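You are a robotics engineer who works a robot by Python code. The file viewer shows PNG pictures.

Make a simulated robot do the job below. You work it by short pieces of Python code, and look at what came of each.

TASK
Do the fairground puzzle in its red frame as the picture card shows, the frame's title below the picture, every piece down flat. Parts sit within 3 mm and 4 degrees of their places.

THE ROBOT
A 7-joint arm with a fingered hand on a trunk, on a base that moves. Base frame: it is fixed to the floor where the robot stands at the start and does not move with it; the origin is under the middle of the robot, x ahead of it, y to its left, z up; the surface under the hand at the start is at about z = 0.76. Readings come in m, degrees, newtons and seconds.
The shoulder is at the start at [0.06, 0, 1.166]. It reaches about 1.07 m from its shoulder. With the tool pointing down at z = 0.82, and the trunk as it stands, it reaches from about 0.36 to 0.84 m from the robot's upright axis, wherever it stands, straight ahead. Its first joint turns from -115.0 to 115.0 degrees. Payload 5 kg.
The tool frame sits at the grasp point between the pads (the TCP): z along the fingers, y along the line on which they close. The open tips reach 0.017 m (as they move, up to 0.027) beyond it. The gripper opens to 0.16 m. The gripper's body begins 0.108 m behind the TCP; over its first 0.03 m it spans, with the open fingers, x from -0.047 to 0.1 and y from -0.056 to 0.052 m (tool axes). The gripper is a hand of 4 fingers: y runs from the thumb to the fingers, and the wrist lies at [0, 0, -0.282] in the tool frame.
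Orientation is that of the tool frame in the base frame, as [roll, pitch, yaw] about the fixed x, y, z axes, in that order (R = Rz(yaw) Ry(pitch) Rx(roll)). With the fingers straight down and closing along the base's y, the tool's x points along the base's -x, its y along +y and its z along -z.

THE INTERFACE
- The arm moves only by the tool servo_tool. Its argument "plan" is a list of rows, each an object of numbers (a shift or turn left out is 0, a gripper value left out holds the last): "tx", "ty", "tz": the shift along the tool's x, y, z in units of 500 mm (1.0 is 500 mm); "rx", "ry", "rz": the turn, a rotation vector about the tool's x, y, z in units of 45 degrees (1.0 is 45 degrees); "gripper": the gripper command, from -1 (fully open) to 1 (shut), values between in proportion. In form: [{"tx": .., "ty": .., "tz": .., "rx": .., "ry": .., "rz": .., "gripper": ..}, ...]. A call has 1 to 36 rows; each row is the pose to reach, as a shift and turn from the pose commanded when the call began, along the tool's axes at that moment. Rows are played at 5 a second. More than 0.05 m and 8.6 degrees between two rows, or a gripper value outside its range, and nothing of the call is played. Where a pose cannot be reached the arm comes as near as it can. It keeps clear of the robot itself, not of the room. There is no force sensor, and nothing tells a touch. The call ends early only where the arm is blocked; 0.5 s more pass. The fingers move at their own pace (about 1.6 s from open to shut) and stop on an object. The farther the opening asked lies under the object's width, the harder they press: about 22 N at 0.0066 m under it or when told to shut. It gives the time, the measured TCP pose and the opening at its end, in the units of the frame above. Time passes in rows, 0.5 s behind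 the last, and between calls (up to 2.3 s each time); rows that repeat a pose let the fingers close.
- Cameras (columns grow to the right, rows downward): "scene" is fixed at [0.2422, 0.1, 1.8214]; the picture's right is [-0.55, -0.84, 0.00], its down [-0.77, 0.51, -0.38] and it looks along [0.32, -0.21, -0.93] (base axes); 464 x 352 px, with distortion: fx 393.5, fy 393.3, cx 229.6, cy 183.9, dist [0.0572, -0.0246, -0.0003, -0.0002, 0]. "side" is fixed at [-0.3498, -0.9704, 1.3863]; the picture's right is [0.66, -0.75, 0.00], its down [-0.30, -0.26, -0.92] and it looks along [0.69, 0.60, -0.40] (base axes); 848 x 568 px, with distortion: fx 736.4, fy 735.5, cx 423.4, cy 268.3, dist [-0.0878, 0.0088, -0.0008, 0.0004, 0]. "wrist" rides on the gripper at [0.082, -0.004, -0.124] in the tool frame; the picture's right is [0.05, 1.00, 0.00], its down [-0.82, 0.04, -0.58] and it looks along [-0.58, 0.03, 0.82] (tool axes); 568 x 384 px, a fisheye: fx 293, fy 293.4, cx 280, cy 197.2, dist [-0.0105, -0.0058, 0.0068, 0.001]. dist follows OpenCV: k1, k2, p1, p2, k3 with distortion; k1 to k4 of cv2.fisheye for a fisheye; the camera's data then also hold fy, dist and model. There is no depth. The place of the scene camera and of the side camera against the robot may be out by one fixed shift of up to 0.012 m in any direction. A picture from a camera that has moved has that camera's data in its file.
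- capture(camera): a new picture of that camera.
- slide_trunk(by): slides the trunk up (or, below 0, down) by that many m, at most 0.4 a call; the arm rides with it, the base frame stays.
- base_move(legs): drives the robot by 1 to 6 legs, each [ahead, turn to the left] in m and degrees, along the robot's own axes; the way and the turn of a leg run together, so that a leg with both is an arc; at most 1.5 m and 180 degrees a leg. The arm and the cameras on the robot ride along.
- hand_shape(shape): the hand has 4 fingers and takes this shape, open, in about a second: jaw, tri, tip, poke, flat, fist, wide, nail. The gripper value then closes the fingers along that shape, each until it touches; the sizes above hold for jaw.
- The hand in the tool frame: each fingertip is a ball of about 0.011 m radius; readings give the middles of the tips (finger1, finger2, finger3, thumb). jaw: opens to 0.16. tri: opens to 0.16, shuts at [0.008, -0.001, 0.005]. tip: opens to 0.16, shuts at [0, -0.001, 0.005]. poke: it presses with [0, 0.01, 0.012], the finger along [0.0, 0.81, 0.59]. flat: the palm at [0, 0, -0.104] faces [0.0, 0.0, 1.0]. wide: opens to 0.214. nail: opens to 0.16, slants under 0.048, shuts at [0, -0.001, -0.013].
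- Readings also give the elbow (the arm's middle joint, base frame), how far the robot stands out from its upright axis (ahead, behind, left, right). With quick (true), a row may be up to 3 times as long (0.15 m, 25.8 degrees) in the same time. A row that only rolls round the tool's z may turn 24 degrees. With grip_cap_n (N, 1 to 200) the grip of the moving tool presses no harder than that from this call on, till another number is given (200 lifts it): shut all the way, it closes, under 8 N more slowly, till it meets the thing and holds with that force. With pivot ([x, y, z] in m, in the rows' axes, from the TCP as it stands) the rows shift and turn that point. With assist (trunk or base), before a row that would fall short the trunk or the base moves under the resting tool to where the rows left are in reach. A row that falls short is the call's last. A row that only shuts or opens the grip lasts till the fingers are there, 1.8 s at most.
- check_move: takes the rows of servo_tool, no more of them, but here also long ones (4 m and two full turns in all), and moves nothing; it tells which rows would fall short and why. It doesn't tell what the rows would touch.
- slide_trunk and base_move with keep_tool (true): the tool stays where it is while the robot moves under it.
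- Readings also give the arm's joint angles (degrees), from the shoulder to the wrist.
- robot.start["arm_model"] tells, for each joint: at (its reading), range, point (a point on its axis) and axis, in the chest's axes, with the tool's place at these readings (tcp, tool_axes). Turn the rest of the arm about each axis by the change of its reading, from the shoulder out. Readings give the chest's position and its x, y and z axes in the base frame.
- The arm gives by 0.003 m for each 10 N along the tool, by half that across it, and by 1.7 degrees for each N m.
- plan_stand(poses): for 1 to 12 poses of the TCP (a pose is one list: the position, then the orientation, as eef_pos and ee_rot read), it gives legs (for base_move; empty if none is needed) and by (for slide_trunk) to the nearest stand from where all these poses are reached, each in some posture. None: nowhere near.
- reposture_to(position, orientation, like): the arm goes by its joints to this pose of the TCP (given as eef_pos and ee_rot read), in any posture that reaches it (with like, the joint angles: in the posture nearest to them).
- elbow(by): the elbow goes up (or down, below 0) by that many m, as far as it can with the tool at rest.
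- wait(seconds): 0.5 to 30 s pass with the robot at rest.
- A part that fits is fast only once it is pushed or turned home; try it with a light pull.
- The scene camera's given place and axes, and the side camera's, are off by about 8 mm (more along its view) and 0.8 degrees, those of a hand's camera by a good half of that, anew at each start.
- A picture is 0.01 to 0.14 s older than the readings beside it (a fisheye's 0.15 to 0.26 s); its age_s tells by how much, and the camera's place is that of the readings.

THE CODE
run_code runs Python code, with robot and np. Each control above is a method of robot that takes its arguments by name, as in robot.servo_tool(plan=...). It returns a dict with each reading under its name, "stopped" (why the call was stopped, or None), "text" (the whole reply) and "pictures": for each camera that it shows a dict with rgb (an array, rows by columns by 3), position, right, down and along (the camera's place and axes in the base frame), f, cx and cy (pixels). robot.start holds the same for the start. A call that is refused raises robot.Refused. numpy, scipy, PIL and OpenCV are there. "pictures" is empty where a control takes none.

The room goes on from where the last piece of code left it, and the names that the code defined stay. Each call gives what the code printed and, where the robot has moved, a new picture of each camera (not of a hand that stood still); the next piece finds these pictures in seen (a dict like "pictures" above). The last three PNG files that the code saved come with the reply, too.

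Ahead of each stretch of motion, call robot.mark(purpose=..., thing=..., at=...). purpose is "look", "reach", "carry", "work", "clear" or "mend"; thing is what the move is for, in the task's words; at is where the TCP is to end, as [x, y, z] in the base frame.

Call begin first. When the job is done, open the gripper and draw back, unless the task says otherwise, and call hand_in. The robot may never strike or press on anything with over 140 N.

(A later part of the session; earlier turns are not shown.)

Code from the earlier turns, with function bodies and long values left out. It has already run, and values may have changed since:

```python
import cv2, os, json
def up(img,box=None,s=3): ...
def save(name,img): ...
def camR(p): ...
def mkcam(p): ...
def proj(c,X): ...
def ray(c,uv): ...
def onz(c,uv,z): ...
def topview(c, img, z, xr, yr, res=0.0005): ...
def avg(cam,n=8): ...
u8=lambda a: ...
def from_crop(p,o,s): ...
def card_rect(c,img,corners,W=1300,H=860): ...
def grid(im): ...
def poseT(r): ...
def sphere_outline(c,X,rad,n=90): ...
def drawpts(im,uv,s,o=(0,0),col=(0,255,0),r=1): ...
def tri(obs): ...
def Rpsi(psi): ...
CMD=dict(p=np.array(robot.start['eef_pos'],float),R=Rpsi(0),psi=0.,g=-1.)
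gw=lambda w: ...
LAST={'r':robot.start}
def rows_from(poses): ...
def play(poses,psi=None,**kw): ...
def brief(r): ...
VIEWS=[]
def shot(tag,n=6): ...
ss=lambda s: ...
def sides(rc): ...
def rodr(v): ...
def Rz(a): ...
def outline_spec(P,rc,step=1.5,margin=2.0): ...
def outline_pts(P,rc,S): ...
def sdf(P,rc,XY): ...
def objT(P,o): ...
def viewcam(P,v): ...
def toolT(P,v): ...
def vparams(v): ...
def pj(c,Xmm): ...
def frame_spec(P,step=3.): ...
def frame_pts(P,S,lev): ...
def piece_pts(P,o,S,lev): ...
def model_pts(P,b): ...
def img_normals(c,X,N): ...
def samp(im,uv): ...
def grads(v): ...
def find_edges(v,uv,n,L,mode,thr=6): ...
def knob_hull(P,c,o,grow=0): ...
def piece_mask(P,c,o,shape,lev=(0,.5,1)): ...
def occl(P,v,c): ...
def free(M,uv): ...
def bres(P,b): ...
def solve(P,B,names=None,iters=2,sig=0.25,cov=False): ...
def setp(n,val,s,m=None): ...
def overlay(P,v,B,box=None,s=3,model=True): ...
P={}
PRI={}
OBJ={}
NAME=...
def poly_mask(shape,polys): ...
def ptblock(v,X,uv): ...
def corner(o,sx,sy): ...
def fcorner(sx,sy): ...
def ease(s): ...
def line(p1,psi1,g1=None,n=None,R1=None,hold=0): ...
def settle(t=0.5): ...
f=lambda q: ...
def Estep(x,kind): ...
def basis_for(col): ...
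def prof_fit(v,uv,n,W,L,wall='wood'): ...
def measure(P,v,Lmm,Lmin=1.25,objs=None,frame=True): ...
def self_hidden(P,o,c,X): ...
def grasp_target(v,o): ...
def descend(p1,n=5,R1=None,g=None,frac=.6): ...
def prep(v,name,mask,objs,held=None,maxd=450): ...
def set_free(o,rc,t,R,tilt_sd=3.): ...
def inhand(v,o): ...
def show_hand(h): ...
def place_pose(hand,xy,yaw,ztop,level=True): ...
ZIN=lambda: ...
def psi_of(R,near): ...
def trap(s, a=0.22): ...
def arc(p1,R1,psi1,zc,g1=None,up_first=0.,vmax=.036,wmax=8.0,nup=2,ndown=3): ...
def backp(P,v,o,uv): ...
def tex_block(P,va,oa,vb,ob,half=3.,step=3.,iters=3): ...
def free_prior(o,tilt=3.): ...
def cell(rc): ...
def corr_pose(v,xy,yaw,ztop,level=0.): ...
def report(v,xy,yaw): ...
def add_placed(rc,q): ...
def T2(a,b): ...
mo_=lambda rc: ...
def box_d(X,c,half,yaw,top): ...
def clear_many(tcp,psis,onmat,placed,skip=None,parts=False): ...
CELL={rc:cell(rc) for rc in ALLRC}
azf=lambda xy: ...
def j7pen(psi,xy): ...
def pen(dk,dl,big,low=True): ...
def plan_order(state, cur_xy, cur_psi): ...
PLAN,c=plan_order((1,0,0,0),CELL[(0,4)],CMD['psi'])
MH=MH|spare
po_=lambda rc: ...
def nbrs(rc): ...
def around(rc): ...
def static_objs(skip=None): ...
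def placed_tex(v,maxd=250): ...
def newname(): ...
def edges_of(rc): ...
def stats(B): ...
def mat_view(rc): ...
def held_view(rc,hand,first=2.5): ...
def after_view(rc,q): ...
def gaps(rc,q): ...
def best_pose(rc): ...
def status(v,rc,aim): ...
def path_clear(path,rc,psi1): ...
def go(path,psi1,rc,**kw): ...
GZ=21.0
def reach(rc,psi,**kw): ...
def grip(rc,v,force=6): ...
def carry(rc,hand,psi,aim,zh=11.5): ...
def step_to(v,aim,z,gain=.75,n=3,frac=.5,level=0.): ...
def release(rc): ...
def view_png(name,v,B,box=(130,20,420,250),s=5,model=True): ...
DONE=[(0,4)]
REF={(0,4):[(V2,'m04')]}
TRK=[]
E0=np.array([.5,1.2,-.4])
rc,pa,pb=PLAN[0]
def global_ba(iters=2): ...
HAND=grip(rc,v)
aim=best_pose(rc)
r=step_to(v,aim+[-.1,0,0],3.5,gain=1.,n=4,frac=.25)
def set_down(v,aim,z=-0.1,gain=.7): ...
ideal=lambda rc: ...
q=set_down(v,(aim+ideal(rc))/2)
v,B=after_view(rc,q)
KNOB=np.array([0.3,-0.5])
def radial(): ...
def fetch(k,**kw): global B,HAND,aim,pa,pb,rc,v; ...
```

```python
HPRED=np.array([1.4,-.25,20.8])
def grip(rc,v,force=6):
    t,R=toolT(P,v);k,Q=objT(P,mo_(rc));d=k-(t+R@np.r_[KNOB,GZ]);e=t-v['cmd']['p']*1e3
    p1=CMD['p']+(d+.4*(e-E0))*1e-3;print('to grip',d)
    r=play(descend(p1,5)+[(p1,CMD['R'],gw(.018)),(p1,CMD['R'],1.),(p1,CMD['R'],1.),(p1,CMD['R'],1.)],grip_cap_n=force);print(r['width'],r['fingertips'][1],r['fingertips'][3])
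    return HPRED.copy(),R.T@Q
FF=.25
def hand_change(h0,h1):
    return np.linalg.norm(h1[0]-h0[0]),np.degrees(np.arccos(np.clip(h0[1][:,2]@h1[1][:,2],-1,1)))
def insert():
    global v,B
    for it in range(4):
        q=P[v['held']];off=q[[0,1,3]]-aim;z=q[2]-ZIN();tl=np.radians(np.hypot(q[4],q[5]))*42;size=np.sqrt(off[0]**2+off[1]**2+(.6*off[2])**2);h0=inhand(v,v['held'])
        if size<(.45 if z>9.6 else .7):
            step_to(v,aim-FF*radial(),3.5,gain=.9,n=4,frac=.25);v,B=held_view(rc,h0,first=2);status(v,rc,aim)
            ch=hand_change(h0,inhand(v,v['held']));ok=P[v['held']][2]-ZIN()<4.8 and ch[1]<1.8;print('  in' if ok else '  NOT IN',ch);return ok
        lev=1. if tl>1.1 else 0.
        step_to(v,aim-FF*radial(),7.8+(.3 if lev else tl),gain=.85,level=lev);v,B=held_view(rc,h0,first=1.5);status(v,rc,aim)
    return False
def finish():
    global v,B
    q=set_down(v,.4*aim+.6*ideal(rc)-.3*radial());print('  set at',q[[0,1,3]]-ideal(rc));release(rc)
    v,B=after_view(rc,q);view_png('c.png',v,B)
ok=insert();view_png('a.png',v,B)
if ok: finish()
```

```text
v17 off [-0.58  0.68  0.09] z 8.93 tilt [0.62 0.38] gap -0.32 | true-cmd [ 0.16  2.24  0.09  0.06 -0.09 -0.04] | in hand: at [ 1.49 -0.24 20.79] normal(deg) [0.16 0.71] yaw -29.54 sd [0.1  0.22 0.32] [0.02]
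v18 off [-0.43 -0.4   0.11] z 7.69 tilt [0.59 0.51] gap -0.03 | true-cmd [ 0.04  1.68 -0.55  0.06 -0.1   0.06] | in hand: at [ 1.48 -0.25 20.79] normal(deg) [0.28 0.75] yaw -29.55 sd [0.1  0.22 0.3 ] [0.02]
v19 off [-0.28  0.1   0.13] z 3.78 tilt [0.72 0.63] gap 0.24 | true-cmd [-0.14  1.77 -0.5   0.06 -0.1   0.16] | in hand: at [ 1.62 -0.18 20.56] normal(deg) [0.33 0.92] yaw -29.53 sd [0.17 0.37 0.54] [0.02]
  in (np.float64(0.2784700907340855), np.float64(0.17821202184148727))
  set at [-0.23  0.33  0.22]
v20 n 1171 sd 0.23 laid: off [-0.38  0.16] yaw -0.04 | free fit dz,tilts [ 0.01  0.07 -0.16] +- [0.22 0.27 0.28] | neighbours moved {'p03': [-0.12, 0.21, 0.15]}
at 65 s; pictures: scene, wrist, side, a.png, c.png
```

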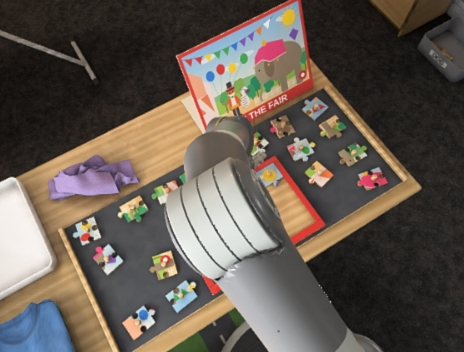

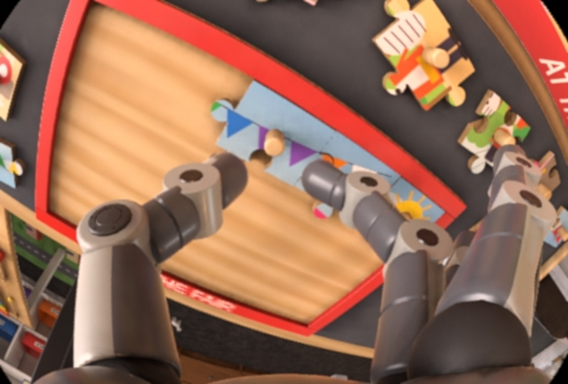

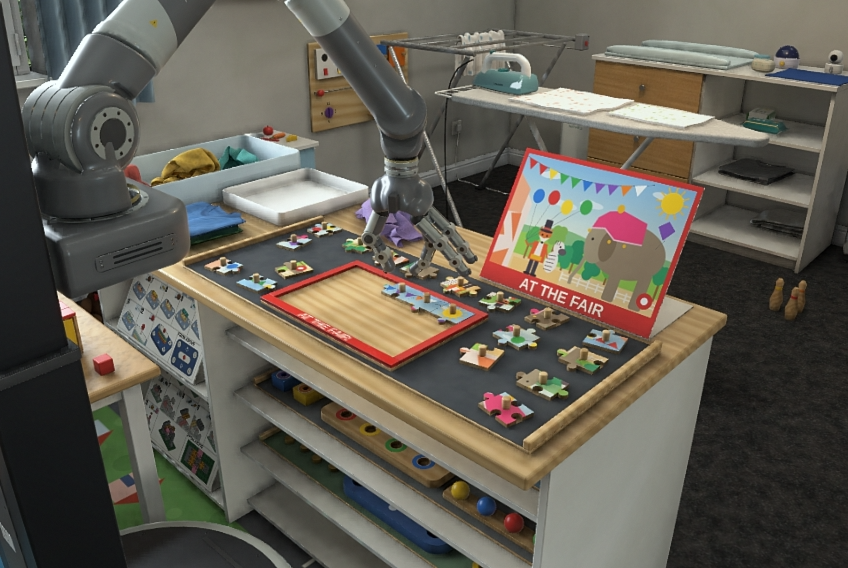

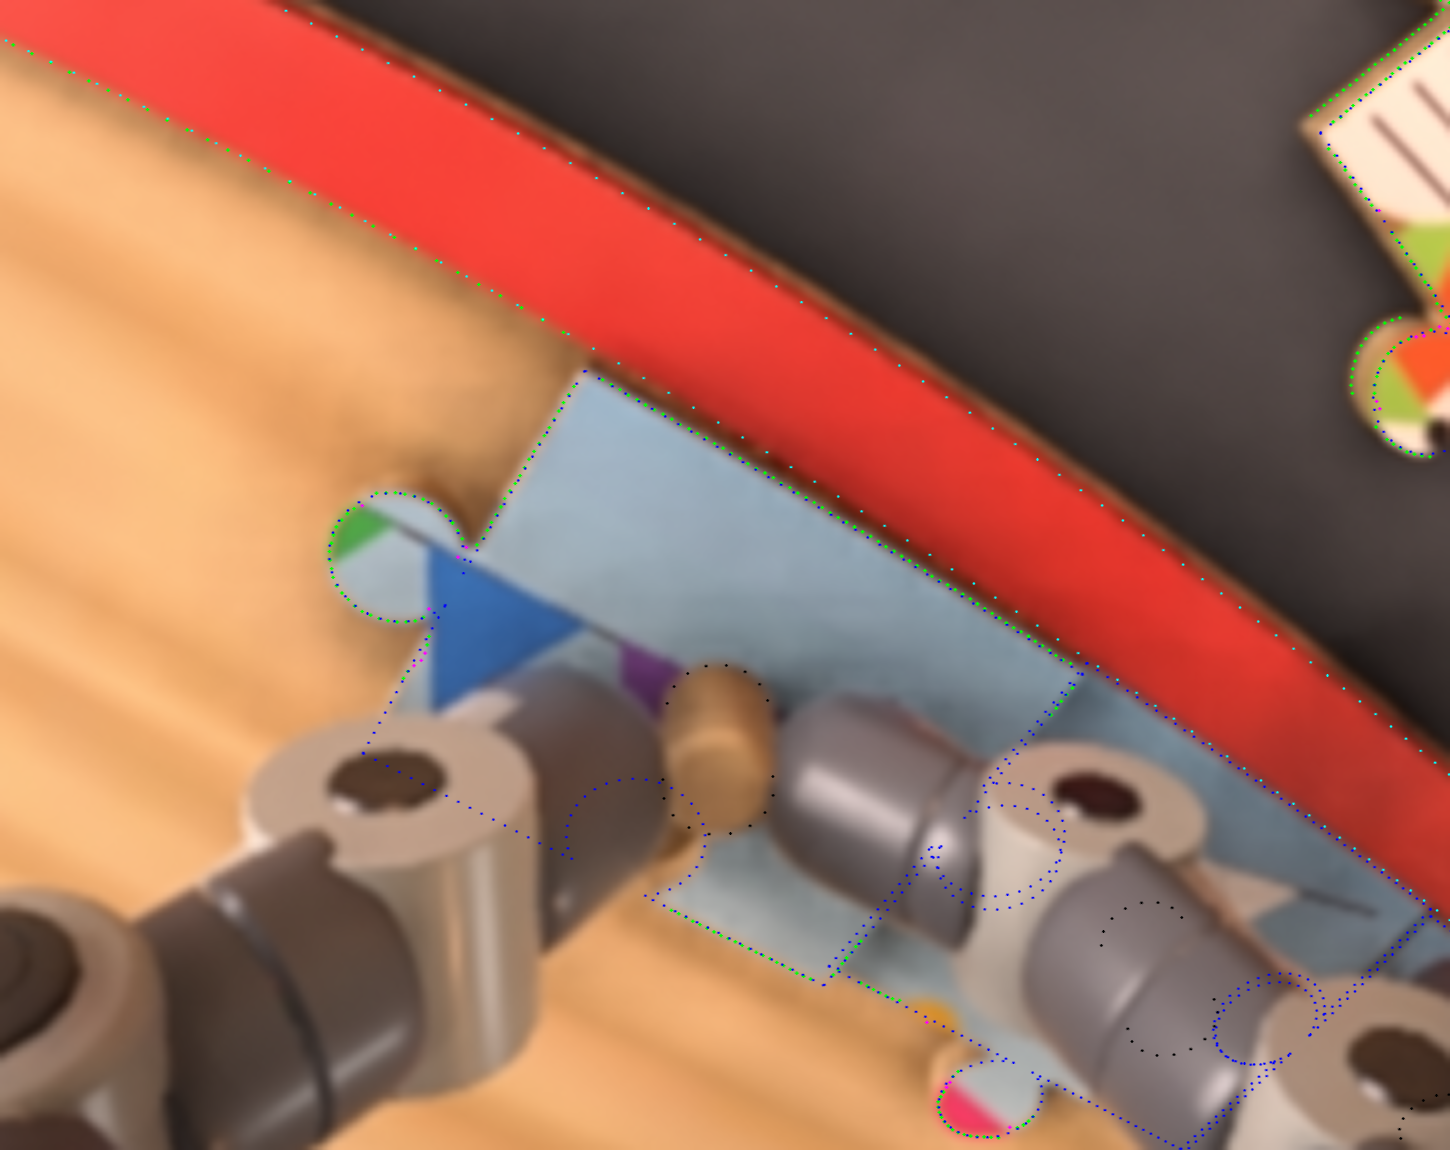

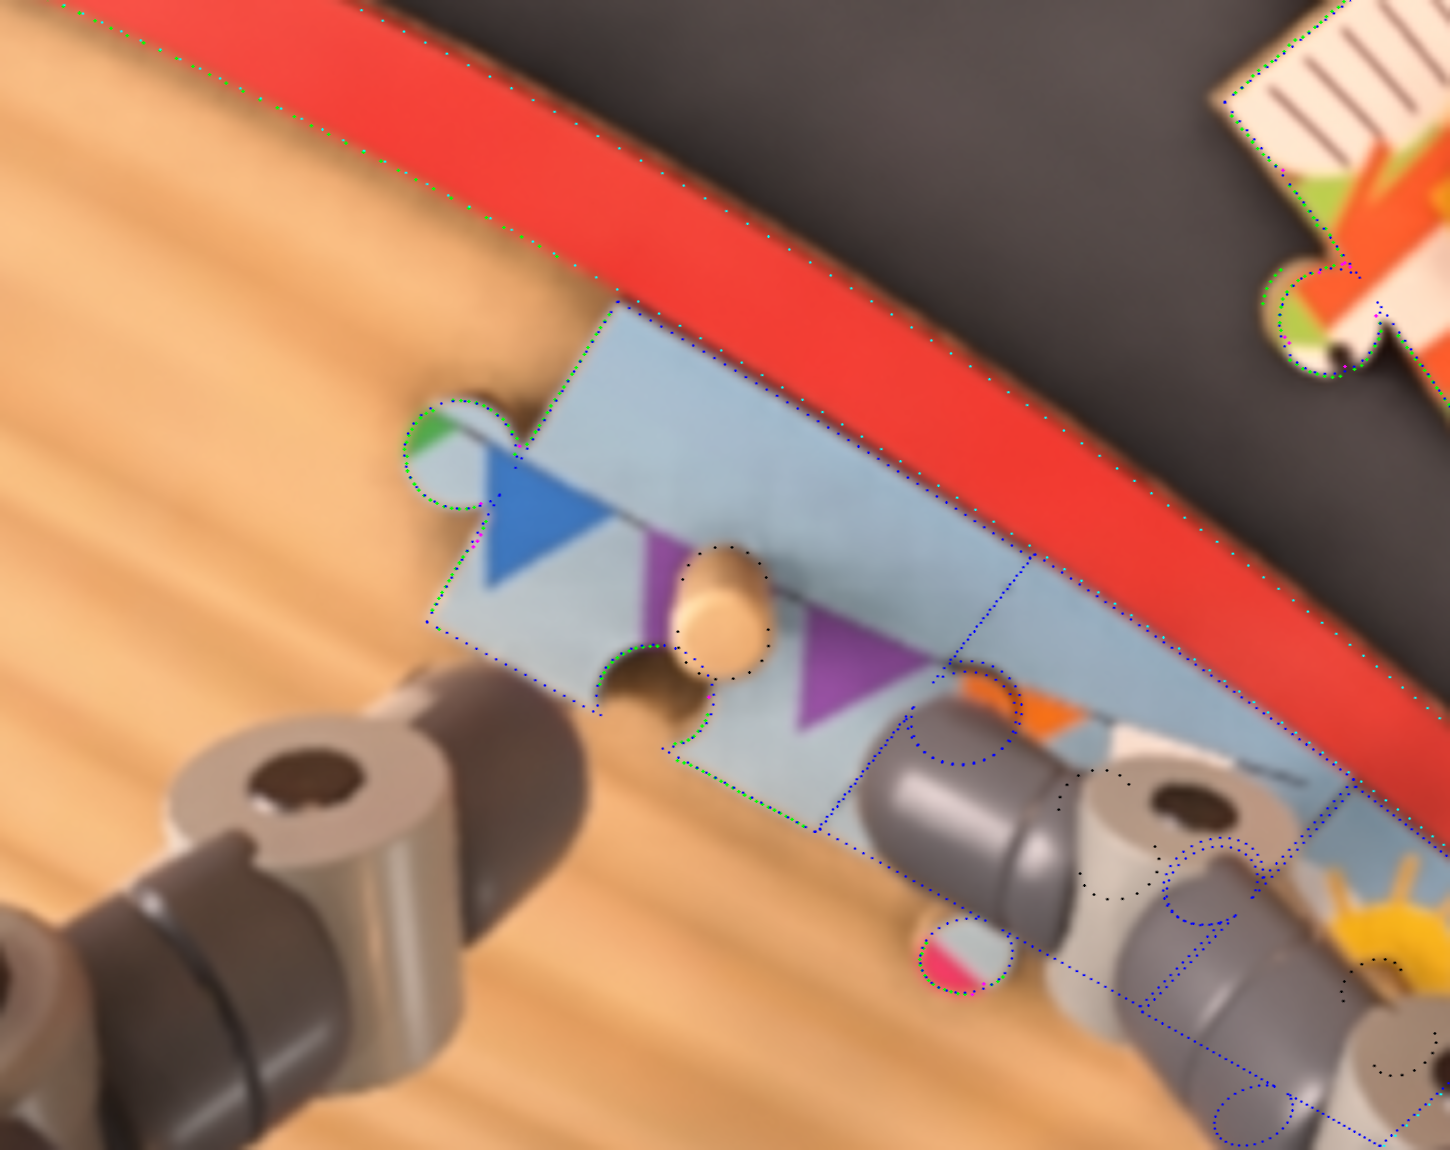

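```python
def emean():
    E=np.array([t[3] for t in TRK]);d=np.array([np.linalg.norm(t[1][:2]-CMD['p'][:2]*1e3) for t in TRK]);w=np.exp(-d/90)*(1+1.5*(d<10))
    return ((E*w[:,None]).sum(0)+1.0*E.mean(0))/(w.sum()+1.0)
def step_to(v,aim,z,rho=.5,n=3,frac=.5,level=0.):
    e=TRK[-1][3];de=(1-rho)*(e-emean())
    p1,R1=corr_pose(v,aim[:2]+de[:2],aim[2]+de[5],ZIN()+z+de[2],level)
    r=play(descend(p1,n,R1,frac=frac),psi=psi_of(R1,CMD['psi']));assert not r['stopped'];r=settle();return r
def insert():
    global v,B
    for it in range(4):
        q=P[v['held']];off=q[[0,1,3]]-aim;z=q[2]-ZIN();tl=np.radians(np.hypot(q[4],q[5]))*42;size=np.sqrt(off[0]**2+off[1]**2+(.6*off[2])**2);h0=inhand(v,v['held'])
        if size<(.45 if z>9.6 else .85):
            step_to(v,aim,3.5,rho=.7,n=4,frac=.25);v,B=held_view(rc,h0,first=2);status(v,rc,aim)
            ch=hand_change(h0,inhand(v,v['held']));ok=P[v['held']][2]-ZIN()<4.8 and ch[1]<1.8;print('  in' if ok else '  NOT IN',np.round(ch,2));return ok
        lev=1. if tl>1.1 else 0.
        step_to(v,aim,7.7+(.3 if lev else tl),rho=.4,level=lev);v,B=held_view(rc,h0,first=1.5);status(v,rc,aim)
    return False
def finish():
    global v,B
    de=.4*(TRK[-1][3]-emean())
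    q=set_down(v,.4*aim+.6*ideal(rc)+de[[0,1,5]],gain=1.);print('  set at',q[[0,1,3]]-ideal(rc));release(rc)
    v,B=after_view(rc,q);view_png('c.png',v,B)
E0=np.array([.3,1.6,-.3])
fetch(2);os.remove('b.png')
ok=insert();view_png('a.png',v,B)
if ok: finish()
```

```text
== (1, 4) kite
t 69.0 err mm [0.  2.3 0.7] rot err [0.09 0.05 0.2 ] w 0.0287 j [-47.2, 56.5, -31.3, 88.9, 22.6, 53.0, 49.7] chest [0.0002, -0.0125, 1.1677] base [0.0016, 0.001, -0.1]
v21 n 1096 sd 0.16 view corr [-0.13 -0.7  -0.01] piece [608.92 248.89 -79.5 ] moved by [ 0.09 -0.07  0.07]
to grip [  0.17  -1.75 -28.74]
0.0168 [-0.0005, 0.0146, 0.0044] [-0.0003, -0.018, 0.0027]
aim [-0.24  0.35  0.14] least gap there 0.57
t 77.4 err mm [0.6 2.6 0.6] rot err [-0.22  0.05 -0.24] w 0.0124 j [19.7, 43.2, -8.3, 109.2, 2.1, 32.5, -57.9] chest [-0.0002, -0.0133, 1.1661] base [0.0016, 0.001, -0.1]
[[0.0301, 0.0948, 0.004], [0.0, 0.014, 0.0054], [-0.0297, 0.0941, 0.0039], [-0.0006, -0.0173, 0.0032]]
v22 off [ 0.48 -0.76  0.69] z 10.00 tilt [-1.04  0.52] gap -0.07 | true-cmd [ 0.13  1.63 -0.42 -0.17  0.15 -0.04] | in hand: at [ 0.52  0.25 21.68] normal(deg) [0.75 0.58] yaw -106.16 sd [0.07 0.29 0.24] [0.02]
v23 off [-0.67  0.1   0.2 ] z 9.13 tilt [-0.93  0.36] gap 0.04 | true-cmd [-0.54  1.79  0.21 -0.1   0.13  0.18] | in hand: at [ 0.52  0.25 21.68] normal(deg) [0.75 0.43] yaw -106.14 sd [0.07 0.28 0.24] [0.02]
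v24 off [ 0.56 -0.51 -0.23] z 2.22 tilt [-0.84  0.13] gap -0.04 | true-cmd [ 0.15  1.17 -1.26 -0.01  0.12 -0.08] | in hand: at [ 0.6   0.27 21.6 ] normal(deg) [0.8  0.22] yaw -106.14 sd [0.09 0.43 0.37] [0.02]
  in [0.12 0.22]
  set at [-0.03 -0.04  0.01]
v25 n 1553 sd 0.21 laid: off [-0.06  0.22] yaw 0.10 | free fit dz,tilts [-0.81 -0.61  0.14] +- [0.28 0.33 0.32] | neighbours moved {'p04': [-0.05, 0.05, -0.03], 'p03': [-0.09, -0.13, 0.12]}
at 84 s; pictures: scene, wrist, side, a.png, c.png
```

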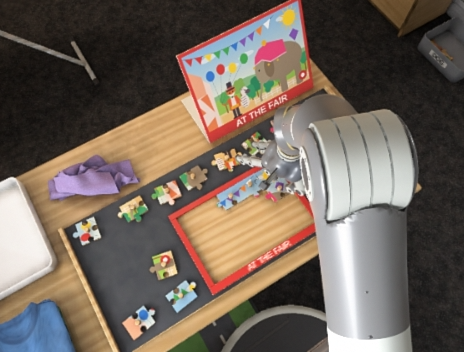

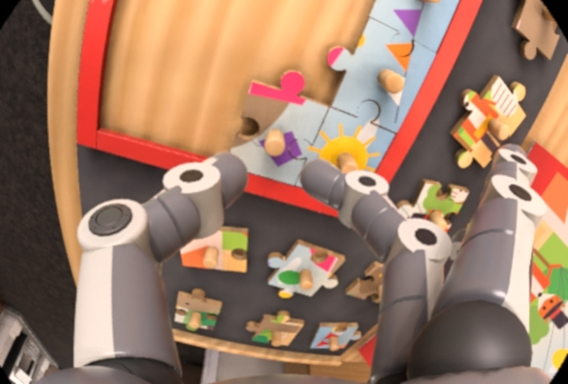

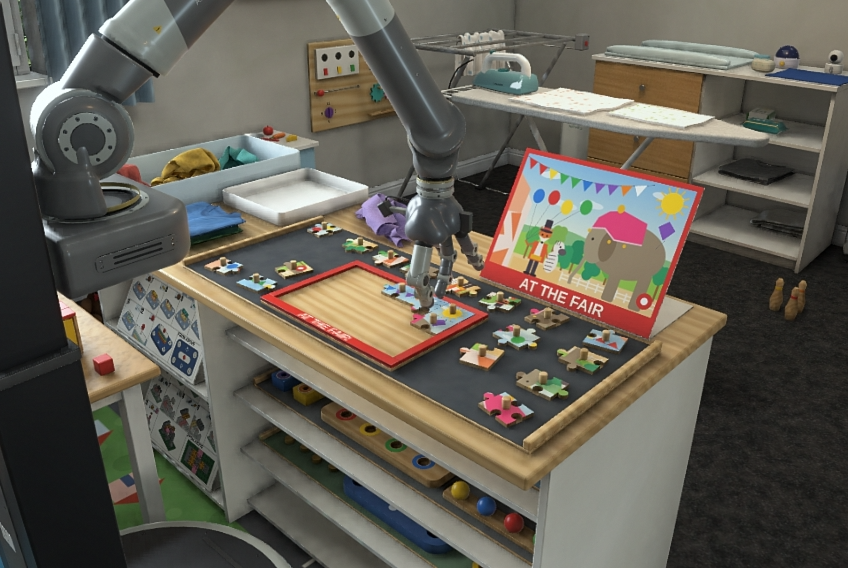

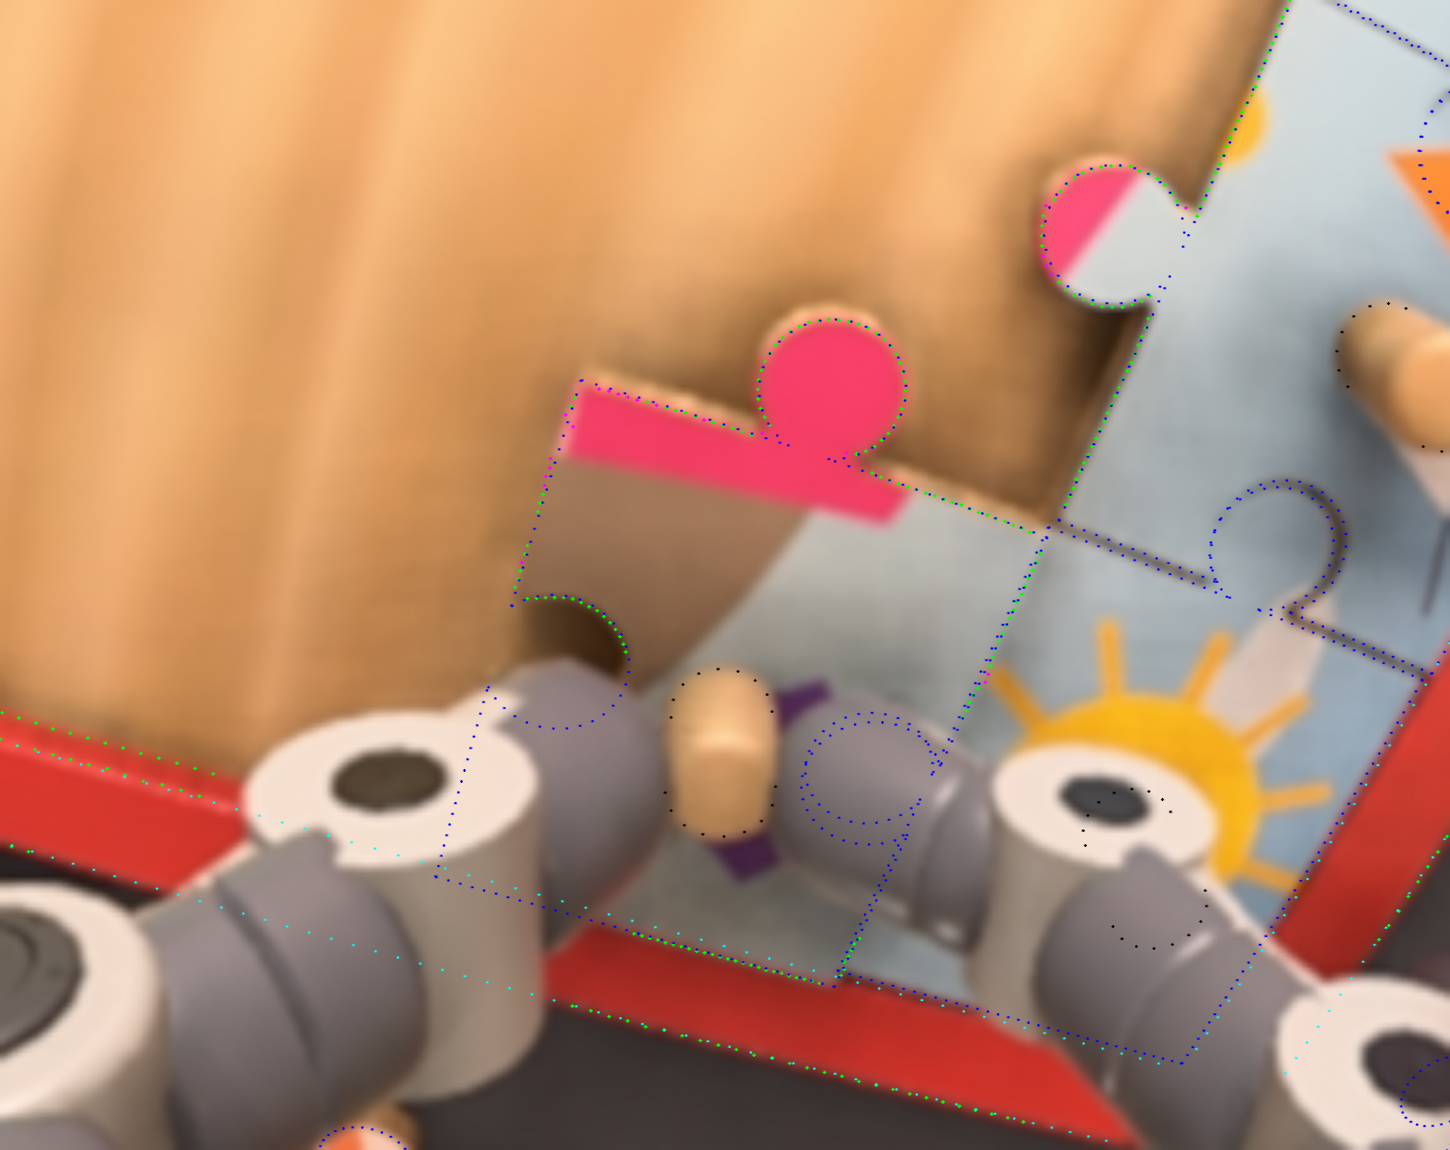

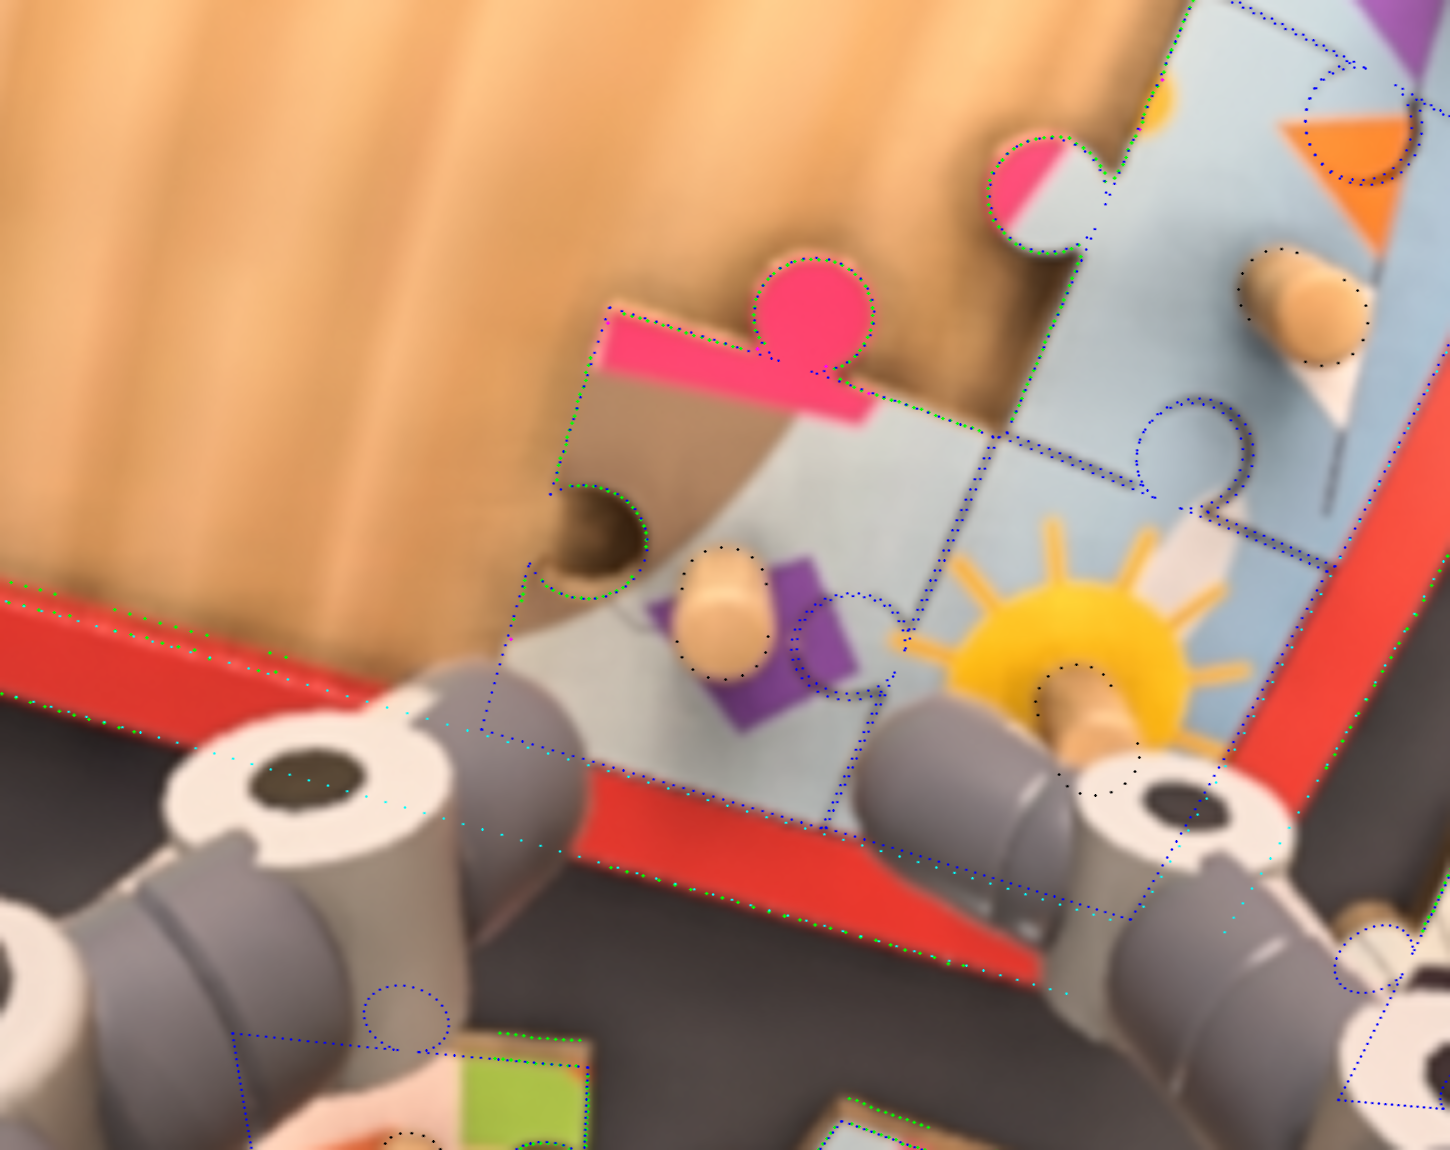

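```python
def freefit(v,o,use_edges=True,refs=()):
    q0=P[o].copy();pr=PRI[o];PRI[o]=(q0.copy(),np.array([3,3,3,3,5,5.]))
    for it in range(3):
        Bf=(measure(P,v,.8,objs=[o],frame=False) if use_edges else [])+sum([tex_block(P,va,oa,v,o) for va,oa in refs],[])
        sd=solve(P,Bf,names=[o],cov=True)
    d=P[o]-q0;P[o]=q0;PRI[o]=pr;return f'{d} +- {sd[o][2]:.2f}'
for x in DONE:
    (v0,o0),(v1,o1)=REF[x]
    print(x,'pick view, edges',freefit(v0,o0));print('   after, edges',freefit(v1,o1));print('   after, print',freefit(v1,o1,False,REF[x][:1]))
    hv=[w for w in VIEWS if w.get('held') and OBJ[w['held']]['rc']==x][0]
    print('   held, edges ',freefit(hv,hv['held']));print('   held, print ',freefit(hv,hv['held'],False,REF[x][:1]))
global_ba()
for x in DONE:
    (v0,o0),(v1,o1)=REF[x];print(x,P[po_(x)][[0,1,3]]-ideal(x),'after',freefit(v1,o1,True,REF[x][:1]))
```

```text
(0, 4) pick view, edges [ 0.15 -0.01 -0.13 -0.17 -0.46  0.59] +- 0.22
   after, edges [ 0.28 -0.31  0.57 -0.19  0.33 -0.51] +- 1.53
   after, print [ 0.06 -0.05  0.2   0.05 -0.22  0.09] +- 0.15
   held, edges  [-0.31  0.16 -0.65 -0.22 -0.28  1.03] +- 0.62
   held, print  [-0.4   0.17 -0.82  0.    0.26 -0.47] +- 0.26
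(0, 3) pick view, edges [-0.03 -0.02 -0.08 -0.03  0.1   0.02] +- 0.16
   after, edges [-0.3  -0.01 -1.17 -0.12  1.13  1.28] +- 0.83
   after, print [ 0.11  0.07  0.4   0.12 -0.21 -0.17] +- 0.35
   held, edges  [-0.09  0.01 -0.17  0.04 -0.24  0.09] +- 0.20
   held, print  [ 0.08 -0.04 -0.72  0.09  0.63 -3.49] +- 0.82
(0, 2) pick view, edges [ 0.03  0.02  0.09 -0.02  0.06 -0.13] +- 0.16
   after, edges [-0.07 -0.03 -0.   -0.02 -0.19 -0.59] +- 0.64
   after, print [ 0.03  0.01  0.08 -0.02  0.09 -0.03] +- 0.26
   held, edges  [-0.01 -0.01  0.    0.02  0.07  0.05] +- 0.18
   held, print  [ 0.3   0.    0.59 -0.01 -0.15 -2.74] +- 1.40
(1, 4) pick view, edges [-0.04 -0.02 -0.1  -0.03  0.1   0.01] +- 0.15
   after, edges [ 0.13 -0.61 -1.52 -0.12 -0.78  0.74] +- 0.56
   after, print [-0.    0.07  0.04 -0.06 -0.1   0.11] +- 0.45
   held, edges  [-0.06  0.02  0.3   0.03  0.33  0.39] +- 0.25
   held, print  [-0.04  0.25  0.39  0.02  0.32 -0.5 ] +- 0.65
he [-3.7   2.47  3.44 -0.32 -0.51 -0.06] [0.3  0.31 1.47 0.03 0.05 0.06]
dim [64.03 52.05  0.71  6.78  7.7   6.77] [0.06 0.05 0.02 0.04 0.03 0.03]
zz [771.62   5.96   6.44] [1.5  0.08 0.09]
fr [ 494.9  -112.04   -2.21] [0.22 0.21 0.06]
fd [321.51 209.44  15.53  15.43  19.07] [0.31 0.21 0.05 0.06 0.06]
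bias [0.27 0.23 0.1 ] [0.01 0.01 0.01]
[[0.3, 0.6, 1.1], [-0.5, 0.0, 0.9], [0.3, -0.3, 0.1], [0.9, 0.5, -0.0], [-1.0, -0.4, 0.4], [0.0, -0.2, -0.7], [0.7, 0.8, -0.4], [-0.3, -0.4, -0.5], [0.0, -0.2, -0.5], [0.0, -0.3, 0.1], [-0.8, -0.2, -0.4]]
(0, 4) [-0.22  0.66  0.02] after [ 0.07 -0.05  0.22  0.01 -0.12 -0.15] +- 0.14
(0, 3) [0.44 0.75 0.27] after [-0.02  0.   -0.07 -0.08  0.29 -0.07] +- 0.22
(0, 2) [-0.33  0.24 -0.06] after [ 0.03  0.    0.09 -0.02  0.04 -0.2 ] +- 0.22
(1, 4) [0.03 0.17 0.09] after [ 0.05 -0.17 -0.45 -0.05 -0.41  0.24] +- 0.29
at 84 s; pictures: none, as the robot has not moved
```

```python
GREF={}
def grip(rc,v,force=6):
    t,R=toolT(P,v);k,Q=objT(P,mo_(rc));d=k-(t+R@np.r_[KNOB,GZ]);e=t-v['cmd']['p']*1e3
    p1=CMD['p']+(d+.55*(e-E0))*1e-3
    r=play(descend(p1,5)+[(p1,CMD['R'],gw(.018)),(p1,CMD['R'],1.),(p1,CMD['R'],1.),(p1,CMD['R'],1.)],grip_cap_n=force);assert not r['stopped']
    g=shot('grip%d%d'%rc,8);n=newname();o='g'+n;OBJ[o]=dict(rc=rc,kind='mat');setp(o,P[mo_(rc)].copy(),[2,2,1e-4,3,1e-4,1e-4])
    prep(g,n,MH,static_objs(rc)+[o]);PRI[n]=(np.zeros(6),np.array([1,1,1,.15,.15,.15]))
    for Lmm in(2.5,1.5,.8,.8):
        Bg=measure(P,g,Lmm)+(tex_block(P,v,mo_(rc),g,o) if Lmm<2 else []);solve(P,Bg,names=[n,o],sig=.25 if Lmm<1 else .5)
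    GREF[rc]=(g,o);h=inhand(g,o);print(n,'gripped',r['width'],r['fingertips'][1],r['fingertips'][3],stats(Bg),'pushed',(P[o]-P[mo_(rc)])[[0,1,3]],show_hand(h))
    return h
def held_view(rc,hand,first=2.5,zsd=.3):
    v=shot('held%d%d'%rc,8);n=newname();o='h'+n;objs=static_objs(rc)
    prep(v,n,MH,objs);PRI[n]=(np.zeros(6),np.array([1,1,1,.15,.15,.15]));t,R=toolT(P,v);set_free(o,rc,t+R@hand[0],R@hand[1]);v['objs']=objs+[o];v['held']=o
    for Lmm in(first,1.5,.8,.8):
        B=measure(P,v,Lmm);low=P[o][2]-ZIN()<7.5 and np.linalg.norm(P[o][:2]-CELL[rc])<10
        for b in B:
            if b['o']==o: b['w']=b['w']*(.3 if low else .5)
        if Lmm<2: B+=placed_tex(v)
        if Lmm<2 or first<3:
            for va,oa in REF[rc][:1]+[GREF[rc]]: B+=tex_block(P,va,oa,v,o)
        B.append(dict(fn=lambda P:inhand(v,o)[0][2:3]-hand[0][2],w=np.array([1/zsd]),par=[n,o]))
        sd=solve(P,B,names=[n,o],sig=.25 if Lmm<1 else .5,cov=True)
    v['sd']=sd[o];v['sdv']=sd[n];return v,B
def insert():
    global v,B
    for it in range(4):
        q=P[v['held']];off=q[[0,1,3]]-aim;z=q[2]-ZIN();tl=np.radians(np.hypot(q[4],q[5]))*42;size=np.sqrt(off[0]**2+off[1]**2+(.6*off[2])**2);h0=inhand(v,v['held'])
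        if size<(.45 if z>9.6 else .85):
            step_to(v,aim-.15*off,3.5,rho=.7,n=4,frac=.25);v,B=held_view(rc,h0,first=2,zsd=.6);status(v,rc,aim)
            ch=hand_change(h0,inhand(v,v['held']));ok=P[v['held']][2]-ZIN()<4.8 and ch[1]<1.8;print('  in' if ok else '  NOT IN',np.round(ch,2));return ok
        lev=1. if tl>1.1 else 0.
        step_to(v,aim+.15*off,7.7+(.3 if lev else tl),rho=.4,level=lev);v,B=held_view(rc,h0,first=1.5);status(v,rc,aim)
    return False
import inspect
def insert():
    global v,B
    for it in range(4):
        q=P[v['held']];off=q[[0,1,3]]-aim;z=q[2]-ZIN();tl=np.radians(np.hypot(q[4],q[5]))*42;size=np.sqrt(off[0]**2+off[1]**2+(.6*off[2])**2);h0=inhand(v,v['held'])
        if size<(.45 if z>9.6 else .85):
            step_to(v,aim+.15*off,3.5,rho=.7,n=4,frac=.25);v,B=held_view(rc,h0,first=2,zsd=.6);status(v,rc,aim)
            ch=hand_change(h0,inhand(v,v['held']));ok=P[v['held']][2]-ZIN()<4.8 and ch[1]<1.8;print('  in' if ok else '  NOT IN',np.round(ch,2));return ok
        lev=1. if tl>1.1 else 0.
        step_to(v,aim+.15*off,7.7+(.3 if lev else tl),rho=.4,level=lev);v,B=held_view(rc,h0,first=1.5);status(v,rc,aim)
    return False
fetch(3);os.remove('b.png')
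ok=insert();view_png('a.png',v,B)
if ok: finish()
```

```text
== (1, 3) pink blanket
t 87.0 err mm [-0.3  0.8 -0.5] rot err [ 0.34 -0.13 -0.1 ] w 0.0269 j [51.7, 47.6, -3.5, 95.9, -6.9, 42.1, -104.1] chest [0.0004, -0.0136, 1.1679] base [0.0016, 0.001, -0.1]
v26 n 547 sd 0.16 view corr [ 0.01 -0.53  0.33] piece [ 396.39 -482.35  -13.82] moved by [-0.05  0.03  0.03]
v27 gripped 0.0069 [0.0002, 0.0149, 0.0071] [0.0004, -0.0171, 0.0037] n 511 sd 0.22 pushed [-0.27  0.03  0.97] in hand: at [-0.04  0.1  21.55] normal(deg) [0.03 0.  ] yaw -138.71
aim [0.11 0.37 0.12] least gap there 0.26
t 94.6 err mm [ 0.   0.4 -0.4] rot err [-0.    0.   -0.12] w 0.007 j [17.8, 41.2, -2.2, 113.7, -5.5, 28.8, -74.9] chest [0.0005, -0.0135, 1.1677] base [0.0016, 0.001, -0.1]
[[0.03, 0.1025, 0.002], [-0.0007, 0.0144, 0.0062], [-0.0296, 0.1041, 0.0013], [0.0004, -0.0171, 0.0037]]
v28 off [ 0.33 -0.42  0.12] z 10.38 tilt [-0.22 -0.13] gap 0.12 | true-cmd [ 0.58  1.34 -0.84 -0.08  0.03 -0.12] | in hand: at [-0.18  0.06 21.63] normal(deg) [ 0.21 -0.01] yaw -138.47 sd [0.1  0.22 0.31] [0.02]
v29 off [-0.16 -0.46  0.49] z 8.55 tilt [-2.21  1.18] gap -0.03 | true-cmd [ 0.26  1.51  0.08 -0.1   0.04  0.04] | in hand: at [-0.37 -0.27 21.67] normal(deg) [0.64 2.32] yaw -138.08 sd [0.1  0.23 0.3 ] [0.02]
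v30 off [ 0.26 -0.27  0.28] z 3.37 tilt [-2.94  1.29] gap 0.13 | true-cmd [ 0.44  1.4  -0.14 -0.02  0.03 -0.05] | in hand: at [-0.5  -0.28 21.72] normal(deg) [1.12 2.98] yaw -137.80 sd [0.15 0.37 0.37] [0.02]
  in [0.14 0.82]
  set at [0.11 0.08 0.03]
v31 n 1304 sd 0.22 laid: off [-0.99  0.27] yaw 0.43 | free fit dz,tilts [-0.13 -0.05  0.61] +- [0.23 0.28 0.28] | neighbours moved {'p04': [-0.01, -0.09, -0.05], 'p03': [-0.17, -0.05, -0.1], 'p02': [0.02, -0.03, 0.03], 'p14': [-0.0, 0.0, -0.01]}
at 101 s; pictures: scene, wrist, side, a.png, c.png
```

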